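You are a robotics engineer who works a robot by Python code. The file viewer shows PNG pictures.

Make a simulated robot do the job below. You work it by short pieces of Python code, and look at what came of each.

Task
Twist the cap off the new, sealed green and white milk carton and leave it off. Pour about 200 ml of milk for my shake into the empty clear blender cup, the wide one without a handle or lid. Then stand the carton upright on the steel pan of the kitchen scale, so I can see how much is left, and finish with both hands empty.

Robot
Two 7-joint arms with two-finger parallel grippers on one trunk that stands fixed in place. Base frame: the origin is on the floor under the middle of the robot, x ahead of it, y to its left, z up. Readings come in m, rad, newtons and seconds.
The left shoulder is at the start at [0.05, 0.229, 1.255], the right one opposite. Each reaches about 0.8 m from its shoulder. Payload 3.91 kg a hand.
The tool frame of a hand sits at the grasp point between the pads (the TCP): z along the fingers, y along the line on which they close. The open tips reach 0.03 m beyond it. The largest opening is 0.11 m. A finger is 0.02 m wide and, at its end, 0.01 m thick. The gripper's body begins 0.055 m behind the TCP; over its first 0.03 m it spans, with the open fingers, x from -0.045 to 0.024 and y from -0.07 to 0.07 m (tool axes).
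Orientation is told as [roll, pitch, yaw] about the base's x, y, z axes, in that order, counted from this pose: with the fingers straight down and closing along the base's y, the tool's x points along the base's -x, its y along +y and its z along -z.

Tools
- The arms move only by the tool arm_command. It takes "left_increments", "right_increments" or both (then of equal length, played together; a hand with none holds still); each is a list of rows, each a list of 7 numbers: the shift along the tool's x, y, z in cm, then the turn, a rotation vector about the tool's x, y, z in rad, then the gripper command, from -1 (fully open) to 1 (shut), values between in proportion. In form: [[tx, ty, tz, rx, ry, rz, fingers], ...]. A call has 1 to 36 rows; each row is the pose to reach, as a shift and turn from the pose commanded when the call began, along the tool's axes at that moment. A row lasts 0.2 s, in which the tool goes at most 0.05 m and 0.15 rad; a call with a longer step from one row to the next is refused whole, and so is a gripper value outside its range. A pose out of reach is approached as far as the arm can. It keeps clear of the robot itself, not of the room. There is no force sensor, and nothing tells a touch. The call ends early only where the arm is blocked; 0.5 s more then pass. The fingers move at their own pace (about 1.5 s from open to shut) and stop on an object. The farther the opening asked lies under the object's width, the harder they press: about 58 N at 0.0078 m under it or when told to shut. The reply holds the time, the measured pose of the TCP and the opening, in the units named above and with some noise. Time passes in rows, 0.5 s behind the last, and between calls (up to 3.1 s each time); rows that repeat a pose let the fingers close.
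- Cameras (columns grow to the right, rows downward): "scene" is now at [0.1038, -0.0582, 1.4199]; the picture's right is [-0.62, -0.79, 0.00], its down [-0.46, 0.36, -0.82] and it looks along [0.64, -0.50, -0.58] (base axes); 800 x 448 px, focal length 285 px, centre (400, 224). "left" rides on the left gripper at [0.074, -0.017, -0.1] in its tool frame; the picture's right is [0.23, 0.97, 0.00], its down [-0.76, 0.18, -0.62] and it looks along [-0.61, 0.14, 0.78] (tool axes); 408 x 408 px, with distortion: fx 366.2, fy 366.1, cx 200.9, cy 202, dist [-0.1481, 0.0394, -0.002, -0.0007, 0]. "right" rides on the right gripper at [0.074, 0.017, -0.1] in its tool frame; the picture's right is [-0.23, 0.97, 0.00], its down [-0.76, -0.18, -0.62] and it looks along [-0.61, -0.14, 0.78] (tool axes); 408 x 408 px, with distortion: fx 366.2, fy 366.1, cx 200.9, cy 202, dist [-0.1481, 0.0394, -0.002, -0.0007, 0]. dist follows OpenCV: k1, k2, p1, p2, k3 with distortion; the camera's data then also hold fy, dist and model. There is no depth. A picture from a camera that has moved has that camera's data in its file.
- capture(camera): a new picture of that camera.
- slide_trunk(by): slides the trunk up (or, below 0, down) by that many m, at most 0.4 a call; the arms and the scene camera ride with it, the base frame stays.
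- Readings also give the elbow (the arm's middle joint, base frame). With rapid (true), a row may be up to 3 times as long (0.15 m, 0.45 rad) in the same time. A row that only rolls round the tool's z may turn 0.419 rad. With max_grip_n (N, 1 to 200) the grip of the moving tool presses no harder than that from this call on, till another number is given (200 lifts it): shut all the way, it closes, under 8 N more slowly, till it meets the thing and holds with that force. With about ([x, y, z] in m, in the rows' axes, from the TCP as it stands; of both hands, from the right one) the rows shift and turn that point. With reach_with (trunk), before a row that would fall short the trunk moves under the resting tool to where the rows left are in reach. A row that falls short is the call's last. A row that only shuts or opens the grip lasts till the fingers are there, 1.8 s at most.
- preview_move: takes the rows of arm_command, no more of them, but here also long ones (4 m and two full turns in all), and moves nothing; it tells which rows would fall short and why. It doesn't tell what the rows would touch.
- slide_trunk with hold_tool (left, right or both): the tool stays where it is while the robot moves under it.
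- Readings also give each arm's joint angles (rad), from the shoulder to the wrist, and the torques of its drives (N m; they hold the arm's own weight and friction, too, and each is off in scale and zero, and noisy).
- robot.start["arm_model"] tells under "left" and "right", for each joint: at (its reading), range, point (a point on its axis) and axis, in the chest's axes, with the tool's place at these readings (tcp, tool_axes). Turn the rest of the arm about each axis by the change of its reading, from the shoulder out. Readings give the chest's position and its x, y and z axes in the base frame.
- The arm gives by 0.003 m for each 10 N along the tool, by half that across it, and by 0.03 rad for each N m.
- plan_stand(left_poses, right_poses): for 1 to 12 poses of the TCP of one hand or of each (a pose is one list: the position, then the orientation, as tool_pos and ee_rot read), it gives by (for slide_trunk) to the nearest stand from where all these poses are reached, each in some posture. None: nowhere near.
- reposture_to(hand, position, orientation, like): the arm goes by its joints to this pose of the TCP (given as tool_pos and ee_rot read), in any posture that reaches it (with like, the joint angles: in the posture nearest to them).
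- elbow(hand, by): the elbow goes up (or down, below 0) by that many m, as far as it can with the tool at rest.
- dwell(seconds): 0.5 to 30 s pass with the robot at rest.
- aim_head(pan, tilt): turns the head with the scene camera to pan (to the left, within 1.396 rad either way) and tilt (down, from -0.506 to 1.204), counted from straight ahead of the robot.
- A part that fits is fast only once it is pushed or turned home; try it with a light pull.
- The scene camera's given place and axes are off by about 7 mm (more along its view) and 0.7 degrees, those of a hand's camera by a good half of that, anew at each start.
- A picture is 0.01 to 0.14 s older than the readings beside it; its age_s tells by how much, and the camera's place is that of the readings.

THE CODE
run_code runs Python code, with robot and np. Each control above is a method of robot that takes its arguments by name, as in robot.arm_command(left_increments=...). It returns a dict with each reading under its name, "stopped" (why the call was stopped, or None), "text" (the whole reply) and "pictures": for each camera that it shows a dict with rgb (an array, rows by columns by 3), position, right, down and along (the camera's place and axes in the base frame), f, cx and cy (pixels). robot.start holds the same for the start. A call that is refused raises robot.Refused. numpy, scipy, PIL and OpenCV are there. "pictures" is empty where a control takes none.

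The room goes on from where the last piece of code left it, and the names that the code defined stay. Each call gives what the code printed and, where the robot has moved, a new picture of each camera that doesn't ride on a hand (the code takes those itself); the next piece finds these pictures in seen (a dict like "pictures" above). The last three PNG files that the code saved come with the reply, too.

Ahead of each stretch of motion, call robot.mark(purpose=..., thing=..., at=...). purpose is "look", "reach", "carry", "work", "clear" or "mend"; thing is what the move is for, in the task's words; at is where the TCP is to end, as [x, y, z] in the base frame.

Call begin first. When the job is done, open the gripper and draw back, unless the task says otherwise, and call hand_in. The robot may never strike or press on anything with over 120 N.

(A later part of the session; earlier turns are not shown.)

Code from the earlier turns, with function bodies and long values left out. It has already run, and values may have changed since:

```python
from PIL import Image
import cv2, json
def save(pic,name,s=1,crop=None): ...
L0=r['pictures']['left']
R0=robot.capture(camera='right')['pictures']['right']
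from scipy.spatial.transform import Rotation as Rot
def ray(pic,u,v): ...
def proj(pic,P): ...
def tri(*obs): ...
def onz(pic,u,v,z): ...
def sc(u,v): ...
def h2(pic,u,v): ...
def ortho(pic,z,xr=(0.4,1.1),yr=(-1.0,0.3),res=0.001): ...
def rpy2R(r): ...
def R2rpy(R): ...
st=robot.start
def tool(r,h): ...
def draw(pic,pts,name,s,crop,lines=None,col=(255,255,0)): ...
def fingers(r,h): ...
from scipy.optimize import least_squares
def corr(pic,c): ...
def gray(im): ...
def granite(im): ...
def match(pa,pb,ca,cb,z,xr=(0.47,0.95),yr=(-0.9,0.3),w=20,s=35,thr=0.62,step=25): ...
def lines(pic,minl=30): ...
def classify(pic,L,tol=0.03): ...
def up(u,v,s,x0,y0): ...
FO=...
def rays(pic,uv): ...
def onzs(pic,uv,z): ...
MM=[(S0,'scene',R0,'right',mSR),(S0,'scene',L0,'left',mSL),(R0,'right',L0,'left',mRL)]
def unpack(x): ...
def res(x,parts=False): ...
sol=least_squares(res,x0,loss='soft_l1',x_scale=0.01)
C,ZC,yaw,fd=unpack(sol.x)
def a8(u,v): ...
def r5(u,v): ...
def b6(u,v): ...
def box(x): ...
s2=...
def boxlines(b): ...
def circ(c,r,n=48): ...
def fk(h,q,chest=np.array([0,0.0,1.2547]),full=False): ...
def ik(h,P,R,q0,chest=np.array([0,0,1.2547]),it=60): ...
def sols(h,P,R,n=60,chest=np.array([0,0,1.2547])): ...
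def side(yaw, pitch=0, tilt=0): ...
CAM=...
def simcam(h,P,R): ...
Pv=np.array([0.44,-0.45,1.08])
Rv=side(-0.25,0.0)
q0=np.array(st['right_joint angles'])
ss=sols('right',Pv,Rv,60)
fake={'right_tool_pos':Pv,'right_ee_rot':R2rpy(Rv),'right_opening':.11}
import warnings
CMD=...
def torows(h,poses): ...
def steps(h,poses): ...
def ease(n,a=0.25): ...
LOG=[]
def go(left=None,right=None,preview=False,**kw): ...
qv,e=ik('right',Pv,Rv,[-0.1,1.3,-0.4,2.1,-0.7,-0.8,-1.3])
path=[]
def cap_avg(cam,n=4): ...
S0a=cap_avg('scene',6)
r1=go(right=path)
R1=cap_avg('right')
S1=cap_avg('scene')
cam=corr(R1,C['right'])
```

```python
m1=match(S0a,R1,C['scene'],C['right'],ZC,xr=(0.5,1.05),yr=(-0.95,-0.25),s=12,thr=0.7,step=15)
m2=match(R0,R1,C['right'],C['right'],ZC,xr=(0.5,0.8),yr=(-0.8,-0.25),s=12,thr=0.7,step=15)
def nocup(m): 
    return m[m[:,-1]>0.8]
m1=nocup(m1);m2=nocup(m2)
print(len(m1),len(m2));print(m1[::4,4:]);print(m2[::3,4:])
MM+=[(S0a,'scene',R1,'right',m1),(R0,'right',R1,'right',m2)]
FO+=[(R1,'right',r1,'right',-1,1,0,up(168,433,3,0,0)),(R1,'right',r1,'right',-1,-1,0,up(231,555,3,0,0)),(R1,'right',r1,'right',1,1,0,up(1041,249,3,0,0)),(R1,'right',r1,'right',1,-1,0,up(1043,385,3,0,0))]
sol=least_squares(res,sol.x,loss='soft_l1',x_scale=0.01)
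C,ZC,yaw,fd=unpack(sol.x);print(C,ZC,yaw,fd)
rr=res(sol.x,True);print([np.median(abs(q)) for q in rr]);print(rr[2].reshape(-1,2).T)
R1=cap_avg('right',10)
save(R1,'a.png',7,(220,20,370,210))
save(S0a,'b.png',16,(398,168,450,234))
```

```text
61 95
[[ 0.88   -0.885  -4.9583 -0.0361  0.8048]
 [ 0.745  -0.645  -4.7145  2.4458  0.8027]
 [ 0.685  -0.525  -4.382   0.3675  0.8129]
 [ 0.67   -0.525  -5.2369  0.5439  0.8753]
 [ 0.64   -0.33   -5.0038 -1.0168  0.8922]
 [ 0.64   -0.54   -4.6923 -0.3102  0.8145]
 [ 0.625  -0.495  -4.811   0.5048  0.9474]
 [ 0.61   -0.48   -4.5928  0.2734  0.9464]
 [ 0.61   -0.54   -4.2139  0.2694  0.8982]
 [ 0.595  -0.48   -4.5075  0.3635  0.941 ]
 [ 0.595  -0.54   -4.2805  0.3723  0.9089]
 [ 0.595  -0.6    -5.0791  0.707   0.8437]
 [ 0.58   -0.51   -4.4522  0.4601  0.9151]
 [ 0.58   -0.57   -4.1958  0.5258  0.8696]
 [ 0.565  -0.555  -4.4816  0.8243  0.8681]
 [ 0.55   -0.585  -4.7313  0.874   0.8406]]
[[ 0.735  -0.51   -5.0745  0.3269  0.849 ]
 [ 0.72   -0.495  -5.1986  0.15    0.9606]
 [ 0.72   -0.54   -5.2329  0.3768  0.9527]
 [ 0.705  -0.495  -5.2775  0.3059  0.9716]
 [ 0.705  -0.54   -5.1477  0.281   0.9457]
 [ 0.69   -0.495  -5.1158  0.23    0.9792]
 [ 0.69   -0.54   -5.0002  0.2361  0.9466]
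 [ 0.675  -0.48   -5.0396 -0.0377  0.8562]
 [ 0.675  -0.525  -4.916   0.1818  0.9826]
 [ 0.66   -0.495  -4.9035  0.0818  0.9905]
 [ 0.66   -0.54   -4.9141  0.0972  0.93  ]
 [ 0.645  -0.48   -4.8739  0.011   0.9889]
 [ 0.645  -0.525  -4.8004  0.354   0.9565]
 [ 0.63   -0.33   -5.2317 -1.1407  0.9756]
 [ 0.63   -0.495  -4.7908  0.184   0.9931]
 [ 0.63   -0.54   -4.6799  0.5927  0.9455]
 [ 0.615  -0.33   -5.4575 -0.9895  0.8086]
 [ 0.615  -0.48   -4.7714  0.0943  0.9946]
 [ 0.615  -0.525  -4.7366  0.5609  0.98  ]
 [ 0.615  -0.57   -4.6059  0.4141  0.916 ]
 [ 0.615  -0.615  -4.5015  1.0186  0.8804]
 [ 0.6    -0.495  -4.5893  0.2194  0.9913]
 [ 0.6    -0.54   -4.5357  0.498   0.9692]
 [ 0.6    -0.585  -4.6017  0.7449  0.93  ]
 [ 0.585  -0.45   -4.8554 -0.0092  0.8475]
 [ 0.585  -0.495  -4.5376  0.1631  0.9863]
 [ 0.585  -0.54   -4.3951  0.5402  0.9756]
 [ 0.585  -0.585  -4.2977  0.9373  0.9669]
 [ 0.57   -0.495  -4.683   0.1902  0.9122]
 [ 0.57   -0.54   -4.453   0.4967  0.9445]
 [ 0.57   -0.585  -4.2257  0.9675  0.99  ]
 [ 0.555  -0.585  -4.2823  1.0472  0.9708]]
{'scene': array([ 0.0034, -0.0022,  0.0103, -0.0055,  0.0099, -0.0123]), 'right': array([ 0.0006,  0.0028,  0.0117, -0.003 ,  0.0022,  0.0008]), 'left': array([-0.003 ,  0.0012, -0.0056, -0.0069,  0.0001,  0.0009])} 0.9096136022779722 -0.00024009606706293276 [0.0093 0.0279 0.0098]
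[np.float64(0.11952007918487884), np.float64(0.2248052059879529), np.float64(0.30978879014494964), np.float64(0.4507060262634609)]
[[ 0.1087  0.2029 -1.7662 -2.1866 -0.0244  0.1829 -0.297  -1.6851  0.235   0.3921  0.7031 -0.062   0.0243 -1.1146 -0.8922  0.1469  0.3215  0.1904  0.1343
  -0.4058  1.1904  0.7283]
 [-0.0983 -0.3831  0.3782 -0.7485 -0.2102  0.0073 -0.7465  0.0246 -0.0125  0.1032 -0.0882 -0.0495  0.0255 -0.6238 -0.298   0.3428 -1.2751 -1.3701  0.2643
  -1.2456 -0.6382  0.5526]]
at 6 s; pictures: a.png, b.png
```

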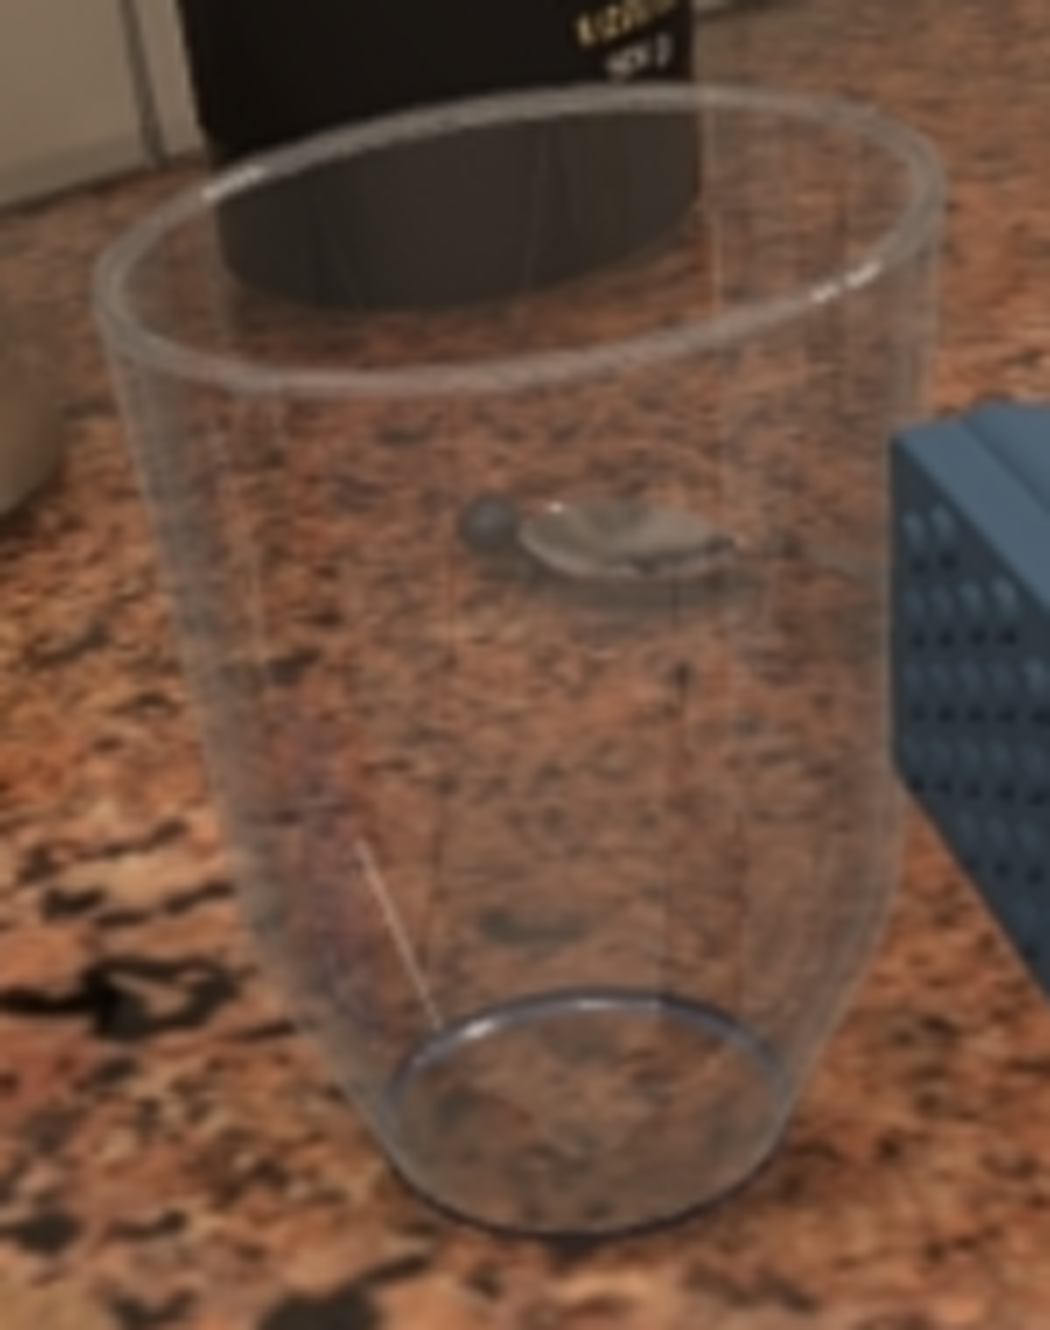

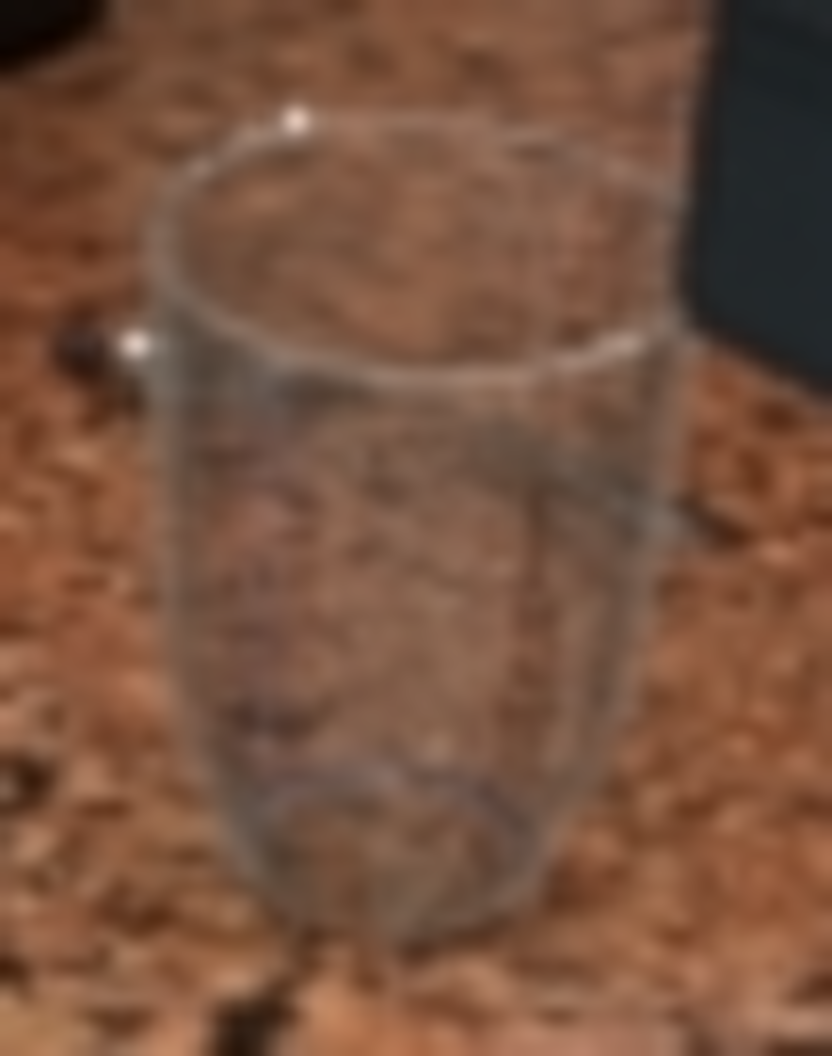

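```python
ZC=0.910
S=corr(S0a,C['scene']);Rr=corr(R0,C['right']);Ll=corr(L0,C['left']);Rv1=corr(R1,C['right'])
def r7(u,v): return up(u,v,7,220,20)
def s16(u,v): return up(u,v,16,398,168)
rimR=[r7(*q) for q in[(108,295),(150,228),(235,182),(400,127),(620,95),(780,103),(880,135),(928,190),(900,245),(830,288),(700,335),(500,373),(330,380),(200,362)]]
rimS=[s16(*q) for q in[(165,245),(200,172),(296,125),(420,118),(560,142),(660,200),(625,343),(530,370),(430,376),(300,358),(205,312)]]
baseR=[r7(*q) for q in[(430,1190),(500,1228),(580,1240),(680,1222),(760,1170)]]
baseS=[s16(*q) for q in[(290,925),(400,950),(500,915)]]
def cres(x):
    cx,cy,h,r,rb=x;o=[]
    for pic,uv,z,rad,w in[(Rv1,rimR,ZC+h,r,1),(S,rimS,ZC+h,r,.4),(Rv1,baseR,ZC,rb,.7),(S,baseS,ZC,rb,.3)]:
        P=onzs(pic,uv,z);o.append(w*(np.hypot(P[:,0]-cx,P[:,1]-cy)-rad)*1000)
    return np.concatenate(o)
s3=least_squares(cres,[.634,-.571,.132,.047,.028],x_scale=.01);print(s3.x,s3.fun.round(1))
CUP=s3.x[:2]
def silh(pic,uv,c):
    # radius and height where the ray passes closest to the axis
    d=rays(pic,uv);o=pic['position'];t=((c-o[:2])@d[:,:2].T)/(d[:,:2]**2).sum(1);P=o+d*t[:,None]
    return np.c_[np.hypot(*(P[:,:2]-c).T),P[:,2]-ZC]
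left=[(100,330),(135,470),(175,640),(210,790),(240,900),(275,985),(330,1070),(380,1140)]
right=[(942,230),(932,390),(903,810),(890,900),(850,1000),(805,1085)]
print(silh(Rv1,[r7(*q) for q in left],CUP));print(silh(Rv1,[r7(*q) for q in right],CUP))
ob=[(S,'bFL',a8(268,900)),(S,'bFR',a8(418,828)),(S,'bBL',a8(168,820)),(Rr,'bFL',r5(935,86)),(Rr,'bFR',r5(748,116)),(S,'tBL',a8(112,222)),(S,'tBR',a8(300,168)),(S,'tFR',a8(424,243)),(S,'tFL',a8(232,308)),(Rv1,'bFL',up(358,795,3,0,0)),(Rv1,'bFR',up(548,730,3,0,0))]
s2=least_squares(lambda x:np.concatenate([proj(p_,box(x)[k])[0]-uv for p_,k,uv in ob]),[.64,-.4,0,.07,.07,.2,.2],x_scale=.01)
print(s2.x,s2.fun)
draw(Rv1,None,'b.png',4,(0,0,220,290),boxlines(box(s2.x)))
```

```text
[ 0.6319 -0.5702  0.1327  0.0482  0.0289] [ 0.1  0.6 -0.2  0.1  0.6 -0.3 -1.1 -0.3  0.5  0.4  0.3  0.1 -0.1 -0.5 -0.7 -0.3  0.9  0.6  0.2 -0.7 -0.3 -0.2  0.1  0.4  0.  -1.  -0.3  0.4  0.5  0.3  0.1
  0.3 -0.3]
[[0.05   0.1296]
 [0.0489 0.1111]
 [0.0477 0.0871]
 [0.0465 0.0643]
 [0.045  0.0463]
 [0.0421 0.0312]
 [0.0361 0.0145]
 [0.0302 0.0001]]
[[0.0494 0.1276]
 [0.0482 0.1083]
 [0.0449 0.0505]
 [0.0434 0.0364]
 [0.0381 0.0196]
 [0.0319 0.0044]]
[ 0.6304 -0.4002  0.0019  0.0635  0.0604  0.2203  0.2233] [-0.4298  0.6726 -0.071   0.4924  0.0332 -0.7845 -0.2513 -0.1966 -0.1328  0.6493  0.8555 -0.1912 -0.1864  0.1303 -0.9262  0.42    0.0709 -0.4086 -0.3091
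  0.3295  0.3608 -0.056 ]
at 6 s; pictures: b.png
```

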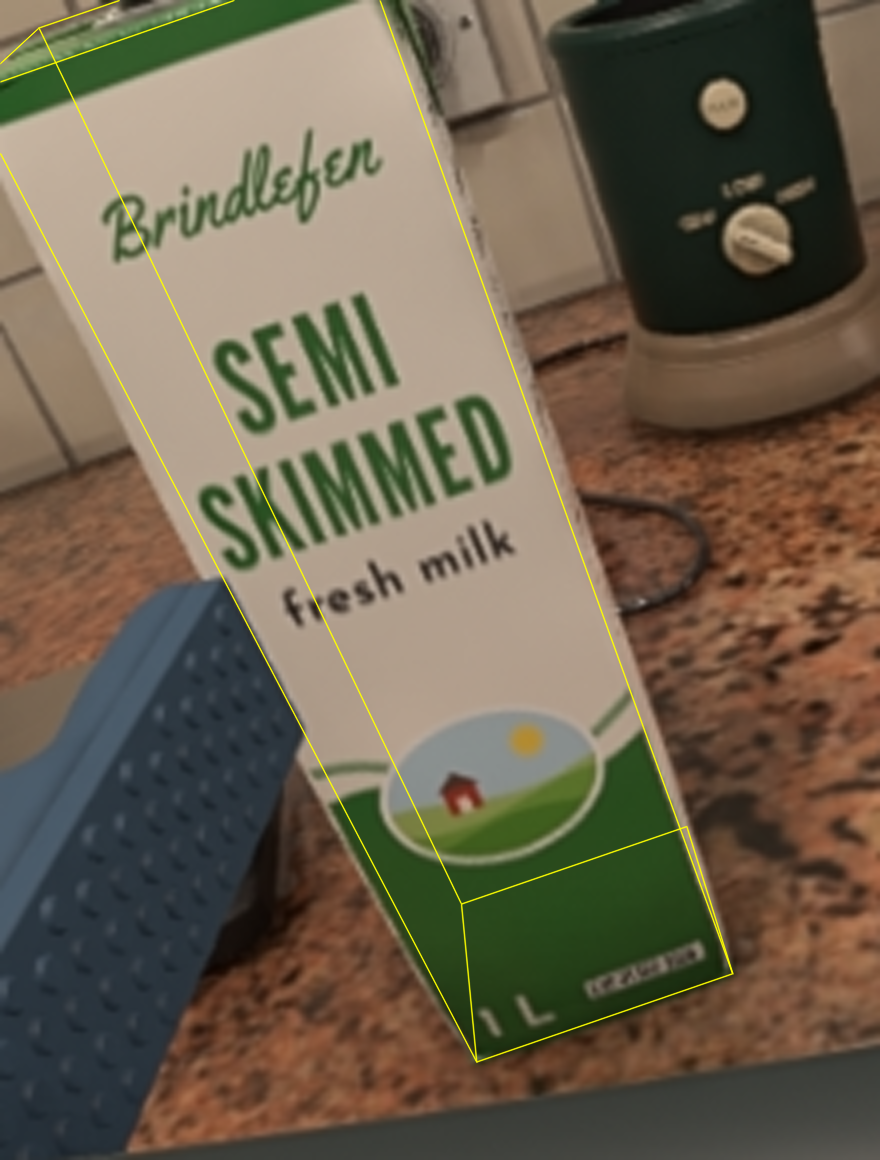

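```python
def bez(pts,t):
    pts=[np.array(a,float) for a in pts]
    while len(pts)>1: pts=[a+(b-a)*t for a,b in zip(pts,pts[1:])]
    return pts[0]
def sm(t): t=np.clip(t,0,1);return t*t*(3-2*t)
def slerp(Ra,Rb,t): return Ra@Rot.from_rotvec(Rot.from_matrix(Ra.T@Rb).as_rotvec()*t).as_matrix()
PG=np.array([0.632,-0.4002,1.02]);RG=side(0)
path=[]
for t in ease(13,0.35):
    s=sm(t/0.62)
    path.append((np.array([Pv[0]+(PG[0]-Pv[0])*t,Pv[1]+(PG[1]-Pv[1])*s,Pv[2]+(PG[2]-Pv[2])*sm(t/0.8)]),slerp(Rv,RG,s),-1))
print(steps('right',path));print(np.array([a[0] for a in path]))
path+=[(PG,RG,-1),(PG,RG,1)]
robot.mark(purpose='reach',thing='green and white milk carton',at=PG.tolist())
r2=go(right=path,max_grip_n=26)
S2=cap_avg('scene');R2=cap_avg('right');save(R2,'r.png',2);save(S2,'a.png',8,(330,140,460,270))
```

```text
(np.float64(0.025577191893156093), 0.06146828426366213)
[[ 0.4434 -0.4499  1.0799]
 [ 0.4532 -0.4483  1.0788]
 [ 0.4682 -0.443   1.0747]
 [ 0.4866 -0.4331  1.0668]
 [ 0.5064 -0.4208  1.0561]
 [ 0.5261 -0.4095  1.0446]
 [ 0.5459 -0.4019  1.0338]
 [ 0.5656 -0.4002  1.0252]
 [ 0.5854 -0.4002  1.0205]
 [ 0.6038 -0.4002  1.02  ]
 [ 0.6188 -0.4002  1.02  ]
 [ 0.6286 -0.4002  1.02  ]
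 [ 0.632  -0.4002  1.02  ]]
right [ 0.6326 -0.3989  1.0196] err mm [ 0.6  1.3 -0.4] rot [ 0.003 -0.002  0.006] open 0.0673 
  q [0.401, 0.836, -0.536, 1.421, -1.096, -0.25, -1.119] tau [8.42, 5.64, 4.93, 3.63, -0.37, 0.06, 0.04] elbow [0.1541, -0.4487, 1.0657]
clock 11.9 stopped None chest [-0.0, 0.0016, 1.2547]
at 12 s; pictures: scene, r.png, a.png
```

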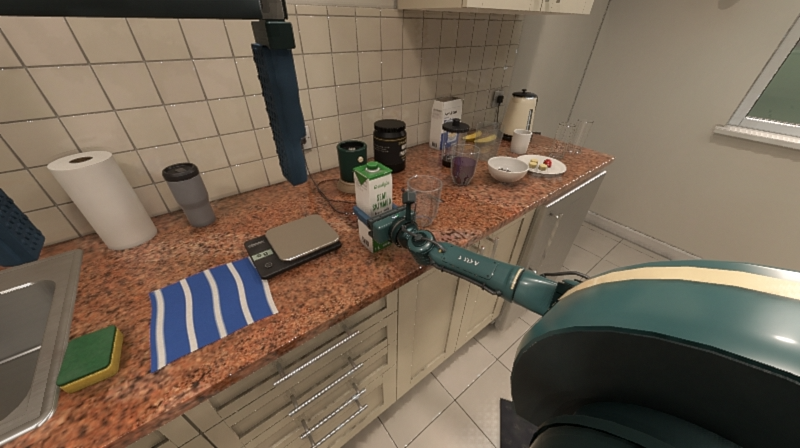

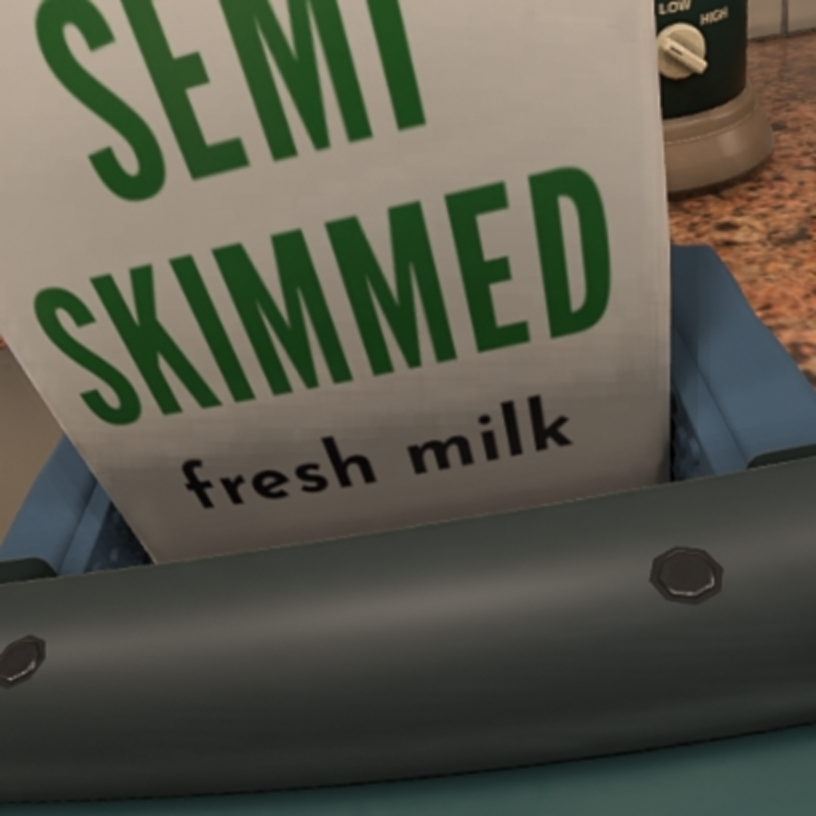

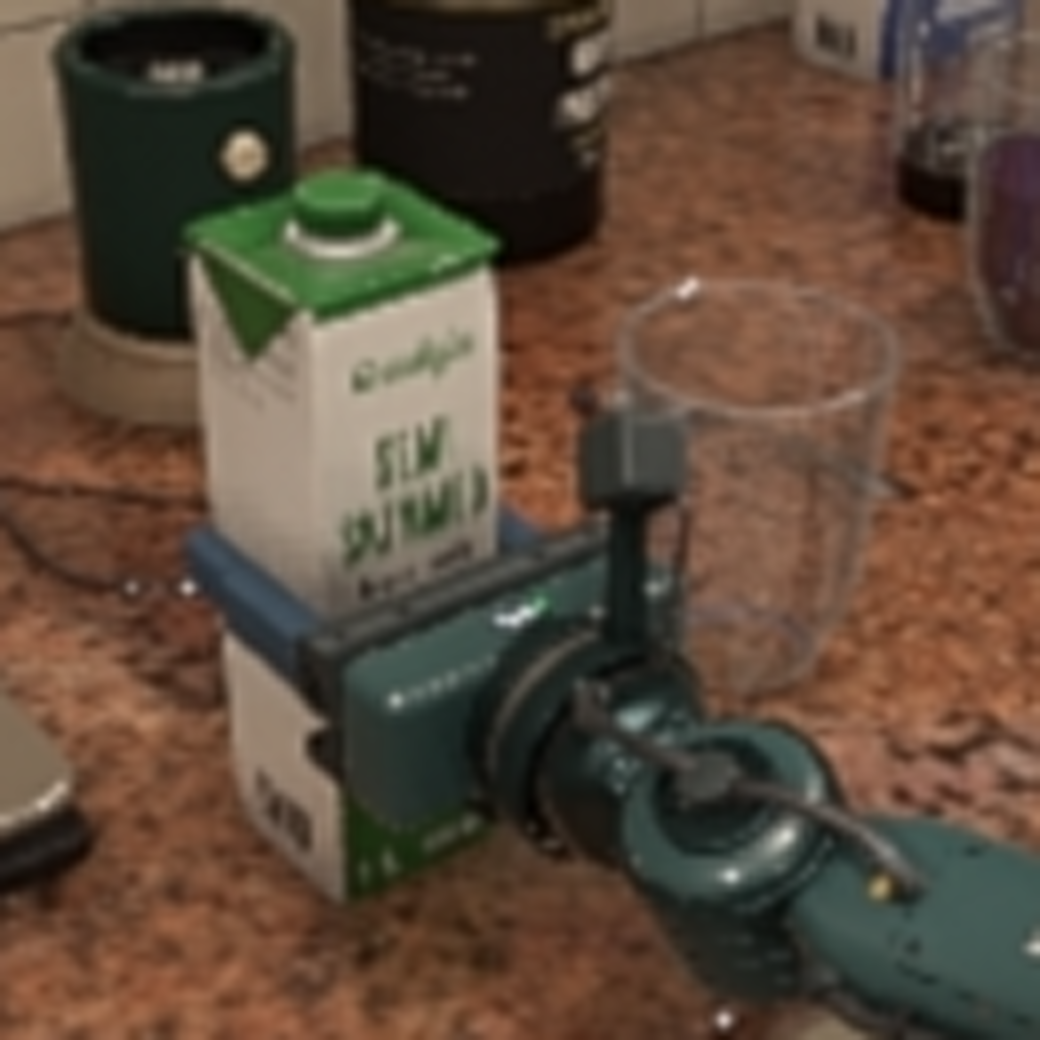

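```python
PO=np.array([0.51,-0.04,1.04]);YO=0.8
ql=np.array(st['left_joint angles'])
for z in(1.235,1.186):
  for y0 in(0,):
    q,e=ik('left',np.array([PO[0],PO[1],z]),rpy2R([0,0,0]),ql);print(z,q.round(2),e)
q,e=ik('right',PO,side(YO),r2['right_joint angles']);print(q.round(2),e)
def gcmd(w): return 1-2*w/0.11
YL=-3.75
PL=np.array([PO[0],PO[1],1.24]);PL0=CMD['left'][0].copy()
n=32
pl=[];pr=[]
er=list(ease(26,0.4))+[1]*6
for i,(t,u) in enumerate(zip(ease(n,0.2),er)):
    pl.append((bez([PL0,PL0+[0.12,0.01,0],PL+[0,0,0.06],PL],t),rpy2R([0,0,YL*t]),-1+(gcmd(0.06)+1)*min(1,t*1.5)))
    pr.append((bez([PG,PG+[0,0,0.07],[0.52,-0.36,1.05],[0.51,-0.15,1.045],PO],u),side(YO*sm(u)),1))
print(steps('left',pl),steps('right',pr));print(np.array([np.r_[a[0],b[0]] for a,b in zip(pl,pr)])[::2])
r=go(left=pl,right=pr,preview=True)
```

```text
1.235 [ 2.   -0.03 -1.71  0.96  2.01 -1.69  0.99] 3.2371943287346697e-05
1.186 [ 1.93 -0.   -1.75  1.06  1.97 -1.6   1.04] 2.8186993798289505e-05
[ 0.63  0.72 -1.11  1.87 -0.84 -0.2  -1.43] 4.775858644379667e-06
(np.float64(0.012648594485637208), 0.13701884372421985) (np.float64(0.030041964430720186), 0.06477191561754528)
[[ 0.2846 -0.0569  1.3592  0.632  -0.4002  1.0211]
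 [ 0.2969 -0.0559  1.3589  0.6312 -0.3999  1.0293]
 [ 0.3182 -0.0541  1.3575  0.6264 -0.3975  1.0416]
 [ 0.343  -0.0521  1.3543  0.6144 -0.3894  1.0525]
 [ 0.3672 -0.0503  1.3495  0.5955 -0.3715  1.0584]
 [ 0.3903 -0.0485  1.3432  0.5732 -0.3415  1.059 ]
 [ 0.412  -0.0469  1.3356  0.5519 -0.3001  1.0563]
 [ 0.4321 -0.0454  1.3269  0.5341 -0.2489  1.052 ]
 [ 0.4504 -0.0441  1.3171  0.5213 -0.1911  1.0477]
 [ 0.4667 -0.043   1.3064  0.5139 -0.1343  1.0443]
 [ 0.4807 -0.042   1.295   0.5109 -0.0877  1.0421]
 [ 0.4922 -0.0412  1.283   0.5101 -0.0567  1.0407]
 [ 0.5011 -0.0406  1.2704  0.51   -0.0418  1.0401]
 [ 0.5069 -0.0402  1.2577  0.51   -0.04    1.04  ]
 [ 0.5095 -0.04    1.247   0.51   -0.04    1.04  ]
 [ 0.51   -0.04    1.2408  0.51   -0.04    1.04  ]]
every row is in reach
at 12 s; pictures: scene
```

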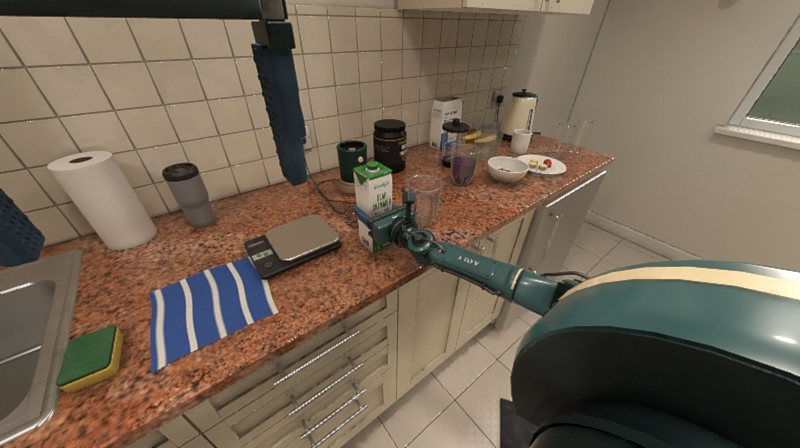

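```python
robot.mark(purpose='carry',thing='green and white milk carton',at=PO.tolist())
r3=go(left=pl,right=pr)
S3=cap_avg('scene');R3=cap_avg('right');L3=cap_avg('left')
save(R3,'r.png',1)
draw(corr(L3,C['left']),None,'l.png',3,(0,0,408,300),fingers(r3,'left')+[circ(PO+[0,0,.126],.014),circ(PO+[0,0,.113],.018)])
draw(corr(S3,C['scene']),None,'a.png',5,(90,60,330,300),fingers(r3,'left')+[circ(PO+[0,0,.126],.014),circ(PO+[0,0,.113],.018)])
```

```text
left [ 0.5098 -0.0395  1.241 ] err mm [-0.2  0.5  1. ] rot [-0.003 -0.004  0.001] open 0.0605 
  q [1.862, -0.033, -1.433, 0.956, 1.74, -1.836, -2.719] tau [13.26, 0.97, 4.24, -0.89, -0.01, 0.03, -0.01] elbow [0.3473, 0.2005, 1.3497]
right [ 0.51   -0.0415  1.054 ] err mm [ 0.  -1.5 14. ] rot [-0.    -0.039 -0.008] open 0.0671 
  q [0.726, 0.749, -1.216, 1.881, -0.99, -0.269, -1.244] tau [-0.39, 0.28, -4.51, 0.45, 1.1, 2.58, 0.54] elbow [0.2162, -0.4272, 1.0821]
clock 19.5 stopped None chest [-0.0016, -0.0009, 1.2557]
at 19 s; pictures: scene, r.png, l.png, a.png
```

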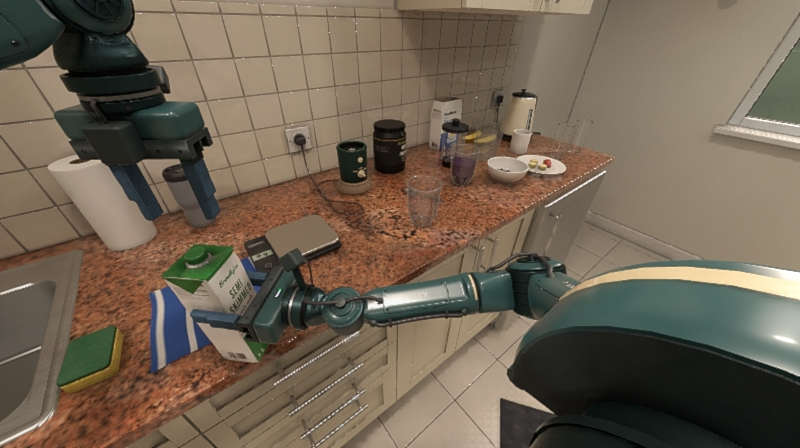

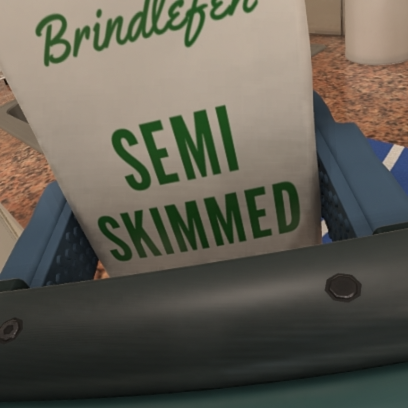

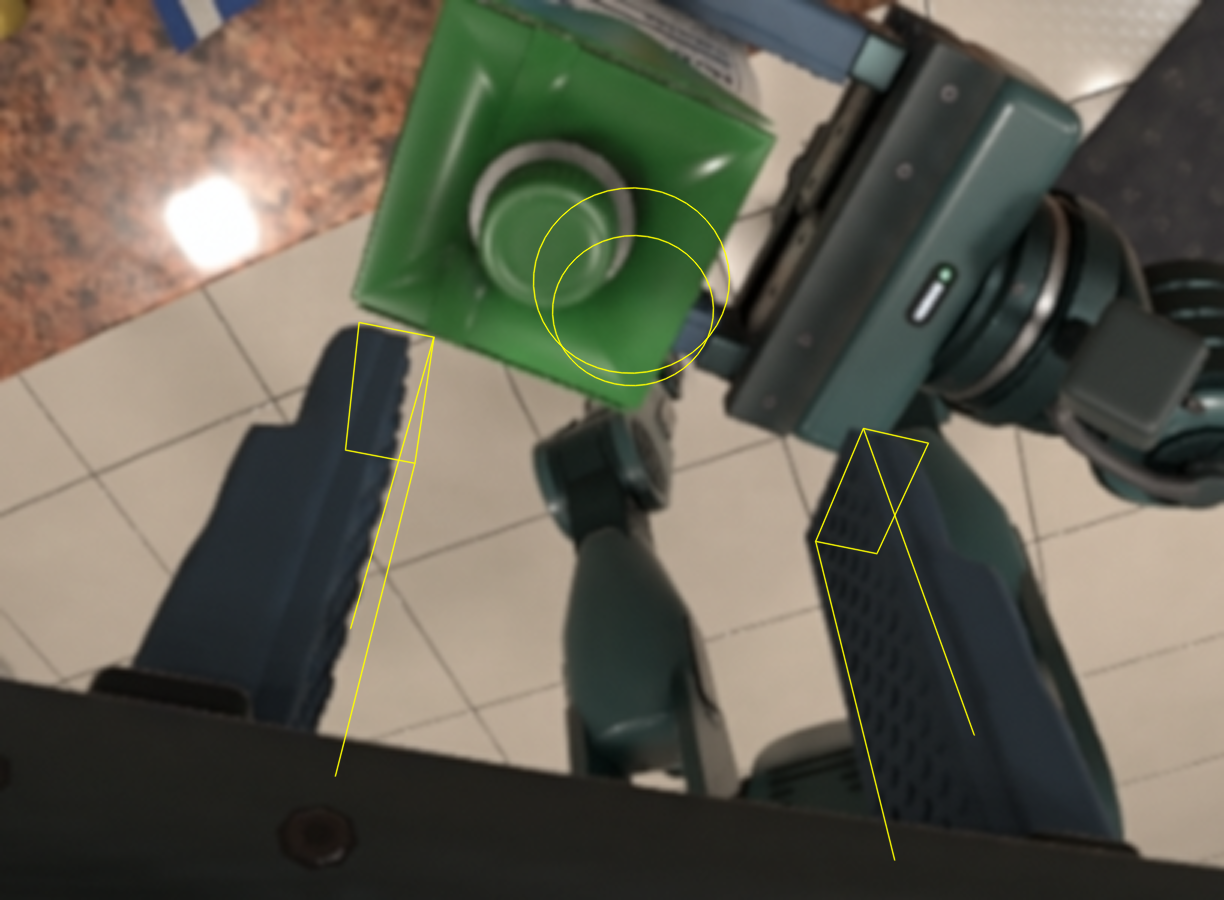

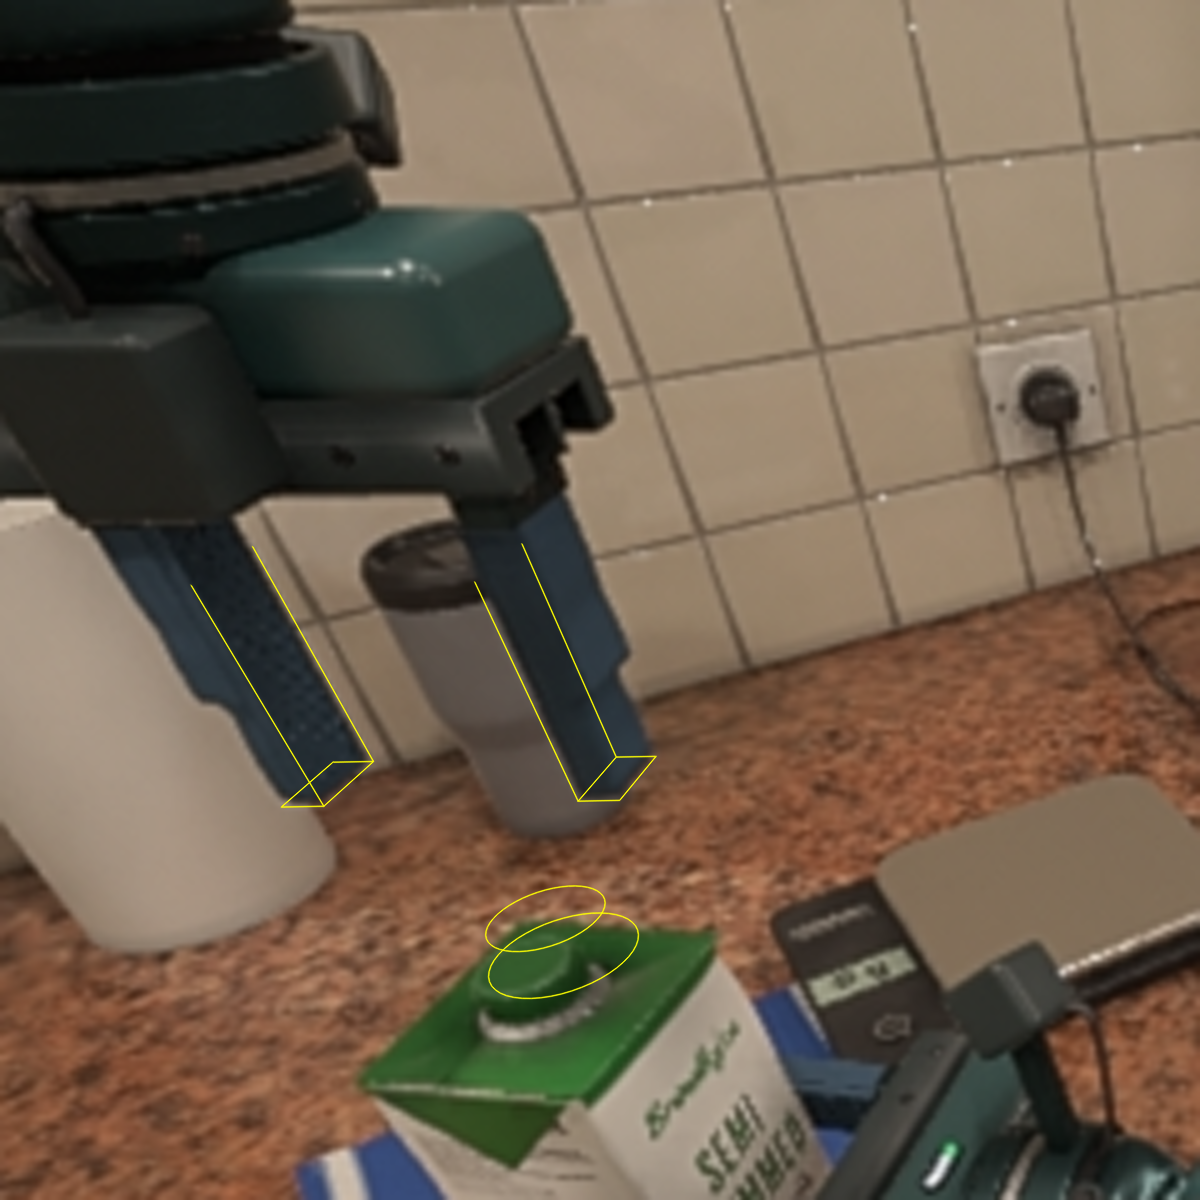

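```python
sift=cv2.SIFT_create(contrastThreshold=0.02)
# front face texture from the view before the grasp (plane x=XF)
XF=0.5975
def facetex(pic,Pc,Rc_,res_=0.00025,ys=(0.045,-0.045),zs=(0.23,0.0),xf=XF-0.632):
    Y,Z=np.meshgrid(np.arange(ys[0],ys[1],-res_),np.arange(zs[0],zs[1],-res_))
    P=np.stack([np.full_like(Y,xf),Y,Z],-1).reshape(-1,3)@Rc_.T+Pc
    uv=proj(pic,P).astype('f4').reshape(*Y.shape,2)
    return cv2.remap(pic['rgb'],uv[...,0],uv[...,1],cv2.INTER_CUBIC)
Pc0=np.array([0.632,-0.4002,ZC])
t1=facetex(Rv1,Pc0,np.eye(3));t2=facetex(corr(R2,C['right']),Pc0,np.eye(3))
Image.fromarray(np.hstack([t1,t2])).save('t.png')
save(R3,'r.png',3,(0,0,408,300))
save(S3,'a.png',7,(140,225,320,385))
print(r3['text'])
```

```text
clock: 19.5
left_tool_pos: [0.5098, -0.0395, 1.241]
left_ee_rot: [0.0, 0.005, 2.534]
left_opening: 0.0605
left_joint angles: [1.862, -0.033, -1.433, 0.956, 1.74, -1.836, -2.719]
left_joint torques: [13.26, 0.97, 4.24, -0.89, -0.01, 0.03, -0.01]
left_elbow: [0.3473, 0.2005, 1.3497]
right_tool_pos: [0.51, -0.0415, 1.054]
right_ee_rot: [2.342, 1.532, -0.008]
right_opening: 0.0671
right_joint angles: [0.726, 0.749, -1.216, 1.881, -0.99, -0.269, -1.244]
right_joint torques: [-0.39, 0.28, -4.51, 0.45, 1.1, 2.58, 0.54]
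right_elbow: [0.2162, -0.4272, 1.0821]
left joints allow a turn about the tool's z of: [0.175, -5.934]
right joints allow a turn about the tool's z of: [6.283, -2.443]
trunk travel left (down, up): [-0.475, 0.028]
chest position: [-0.0016, -0.0009, 1.2557]
chest axes: [[1.0, 0.0, 0.0016], [0.0, 1.0, 0.0007], [-0.0016, -0.0007, 1.0]]
head pan, tilt: [-0.663, 0.616]
at 19 s; pictures: t.png, r.png, a.png
```

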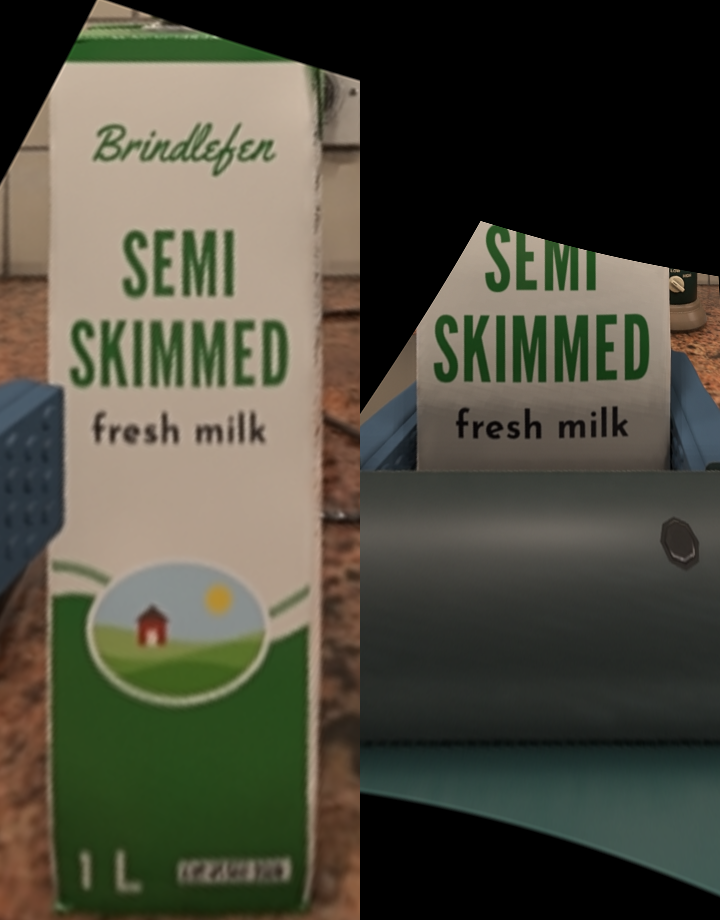

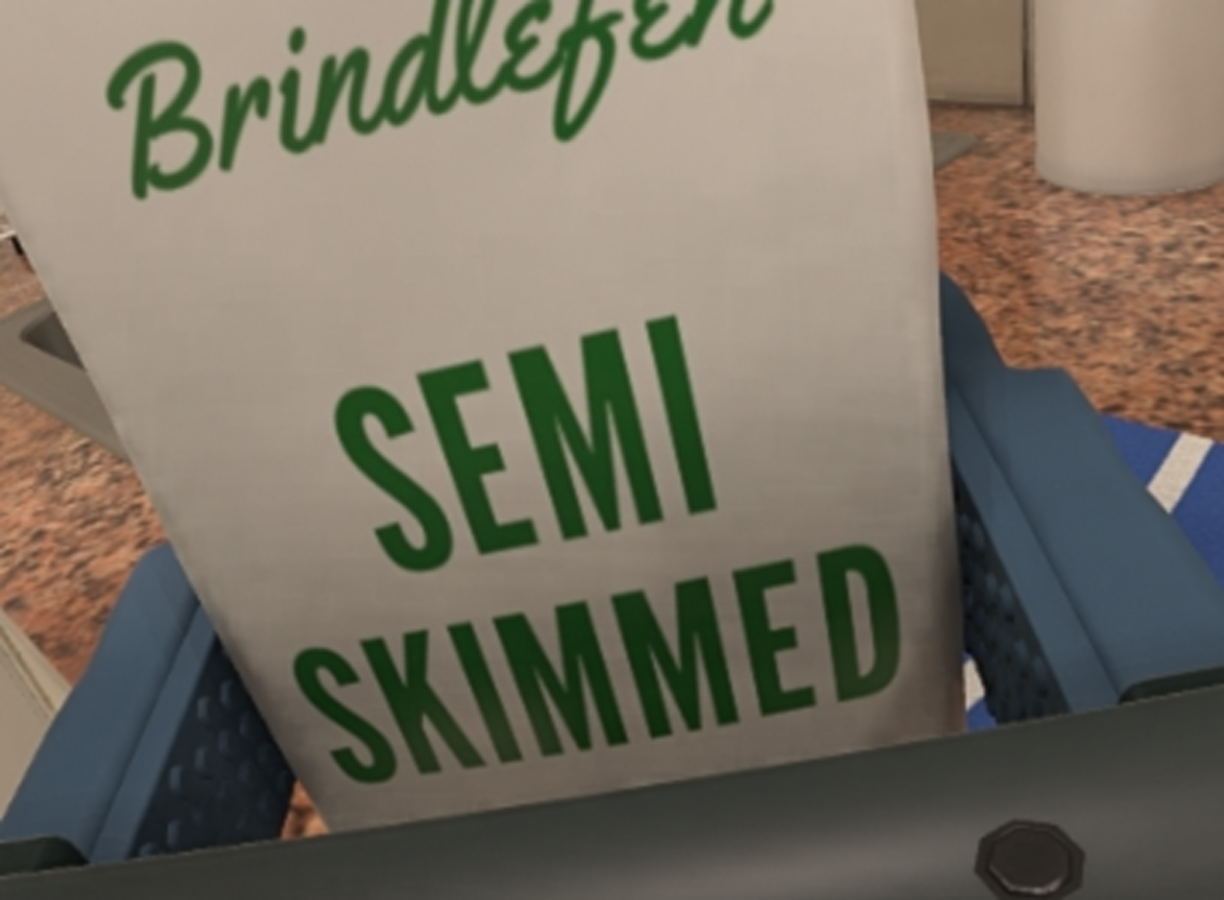

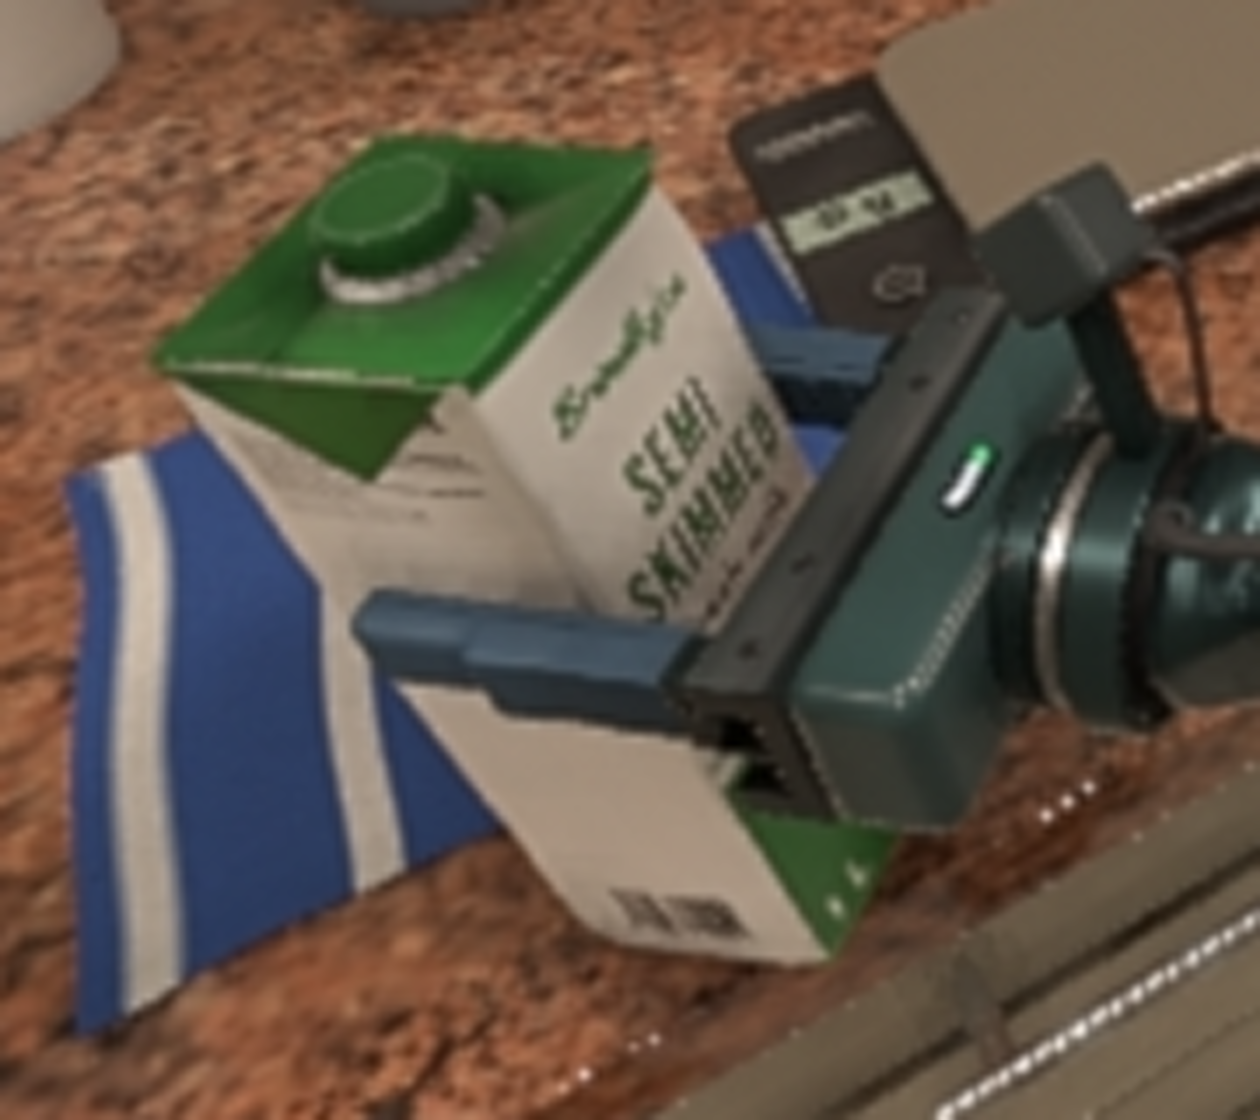

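```python
S3c=corr(S3,C['scene']);L3c=corr(L3,C['left']);R3c=corr(R3,C['right'])
def tx(u,v): return np.array([XF-0.632,0.045-u*.00025,0.23-v*.00025])
TXT=[(tx(234,229),(677,317)),(tx(234,296),(718,510)),(tx(155,231),(417,375)),(tx(155,297),(480,555)),(tx(103,388),(422,774)),(tx(263,386),(838,703)),(tx(96,161),(140,195))]
def s7(u,v): return up(u,v,7,140,225)
def l3(u,v): return up(u,v,3,0,0)
print('tFL',tri((S3c,*s7(468,385)),(L3c,*l3(637,408))))
print('tFR',tri((S3c,*s7(655,152)),(L3c,*l3(776,135))))
print('tBL',tri((S3c,*s7(155,355)),(L3c,*l3(355,297))))
print('cap',tri((S3c,*s7(380,200)),(L3c,*l3(547,243))))
def cres2(x):
    P=x[:3];R=Rot.from_euler('ZYX',x[3:6]).as_matrix();d,w,h,hc=x[6:10];o=[]
    f=lambda q:P+R@np.array(q)
    for q,uv in TXT:o.append((proj(R3c,f(q))[0]-l3(*uv))/4)
    for pic,q,uv,s in[(S3c,(-d,w,h),s7(468,385),1),(S3c,(-d,-w,h),s7(655,152),1),(S3c,(d,w,h),s7(155,355),1),(L3c,(-d,w,h),l3(637,408),2),(L3c,(-d,-w,h),l3(776,135),2),(L3c,(d,w,h),l3(355,297),2),
        (S3c,(0,0,hc),s7(380,200),1),(L3c,(0,0,hc),l3(547,243),2),(S3c,(-.031,.032,0),s7(832,962),1),(S3c,(.031,.032,0),s7(590,935),2)]:
        o.append((proj(pic,f(q))[0]-uv)/s)
    return np.concatenate(o)
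s4=least_squares(cres2,[.51,-.04,.91,.8,.1,0,.031,.032,.222,.236],x_scale=.01);print(s4.x);print(s4.fun.round(1))
Pc=s4.x[:3];Rc=Rot.from_euler('ZYX',s4.x[3:6]).as_matrix()
for a in(-1,1):
    for b in(-1,1): print(a,b,Pc+Rc@[a*.031,b*.032,0])
P,R=tool(r3,'right');print('TCP in carton',Rc.T@(P-Pc));print(Rc.T@R)
def jac(h,q):
    p_,T,pts,ax=fk(h,q,full=True);return np.vstack([np.cross(ax,p_-pts).T,ax.T])
for r in(st,r1,r2,r3): print(r['right_joint torques'],jac('right',r['right_joint angles'])[2].round(3))
```

```text
tFL (array([ 0.4743, -0.0299,  1.1309]), [0.0016, 0.0016])
tFR (array([ 0.5208, -0.0749,  1.1347]), [0.0012, 0.0012])
tBL (array([0.5204, 0.0158, 1.1303]), [0.001, 0.001])
cap (array([ 0.5208, -0.0282,  1.1463]), [0.0006, 0.0006])
[ 0.5178 -0.0397  0.9121  0.7845  0.0402 -0.0279  0.0324  0.0318  0.2196  0.2346]
[ 0.6 -0.8  0.5 -0.2  0.4 -0.3  0.5  0.1  0.2  0.3  0.6  0.2  0.5 -0.3 -2.  -0.  -0.7  1.5 -0.9  0.8  0.9 -0.1  0.9  0.8  0.7 -0.5 -0.2  0.3  1.   0.5 -0.8
  1.2  0.9  0.7]
-1 -1 [ 0.5185 -0.0842  0.9142]
-1 1 [ 0.4733 -0.039   0.9124]
1 -1 [ 0.5624 -0.0404  0.9117]
1 1 [0.5171 0.0048 0.9099]
TCP in carton [-0.0125  0.0003  0.1416]
[[-0.0674  0.0056  0.9977]
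 [-0.0002 -1.      0.0056]
 [ 0.9977  0.0002  0.0674]]
[4.54, 7.33, 4.71, -3.39, 0.01, 0.05, 0.06] [ 0.243  0.113  0.224 -0.177 -0.     0.     0.   ]
[5.27, 8.39, 5.17, 1.56, -0.8, -0.79, 0.02] [ 0.391  0.213  0.38   0.02  -0.119 -0.136 -0.   ]
[8.42, 5.64, 4.93, 3.63, -0.37, 0.06, 0.04] [ 0.583  0.156  0.388  0.29  -0.042 -0.083 -0.   ]
[-0.39, 0.28, -4.51, 0.45, 1.1, 2.58, 0.54] [ 0.462 -0.14   0.406  0.285 -0.047 -0.066 -0.   ]
at 19 s; pictures: none, as the robot has not moved
```

```python
t3=facetex(R3c,Pc,Rc);t4=facetex(S3c,Pc,Rc)
Image.fromarray(np.hstack([t1,t2,t3,t4])).save('t.png')
d=np.abs(S3['rgb'].astype(int)-S0a['rgb'].astype(int)).sum(2)
Image.fromarray(cv2.resize(np.clip(d*2,0,255).astype(np.uint8),None,fx=1.6,fy=1.6)).save('d.png')
save(L3,'l.png',5,(90,0,320,160))
print(r2['text'])
```

```text
clock: 11.9
left_tool_pos: [0.2832, -0.0572, 1.3592]
left_ee_rot: [0.0, 0.0, -0.001]
left_opening: 0.1102
left_joint angles: [2.372, 0.084, -1.452, 1.51, 2.372, -1.756, 1.555]
left_joint torques: [8.06, 3.89, 3.85, -3.79, 0.08, 0.03, 0.02]
left_elbow: [0.2623, 0.2356, 1.4795]
right_tool_pos: [0.6326, -0.3989, 1.0196]
right_ee_rot: [-2.146, 1.567, 1.002]
right_opening: 0.0673
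right_joint angles: [0.401, 0.836, -0.536, 1.421, -1.096, -0.25, -1.119]
right_joint torques: [8.42, 5.64, 4.93, 3.63, -0.37, 0.06, 0.04]
right_elbow: [0.1541, -0.4487, 1.0657]
right joints allow a turn about the tool's z of: [6.283, -2.269]
trunk travel left (down, up): [-0.475, 0.028]
chest position: [-0.0, 0.0016, 1.2547]
chest axes: [[1.0, 0.0, 0.0003], [0.0, 1.0, -0.0001], [-0.0003, 0.0001, 1.0]]
head pan, tilt: [-0.663, 0.616]
at 19 s; pictures: t.png, d.png, l.png
```

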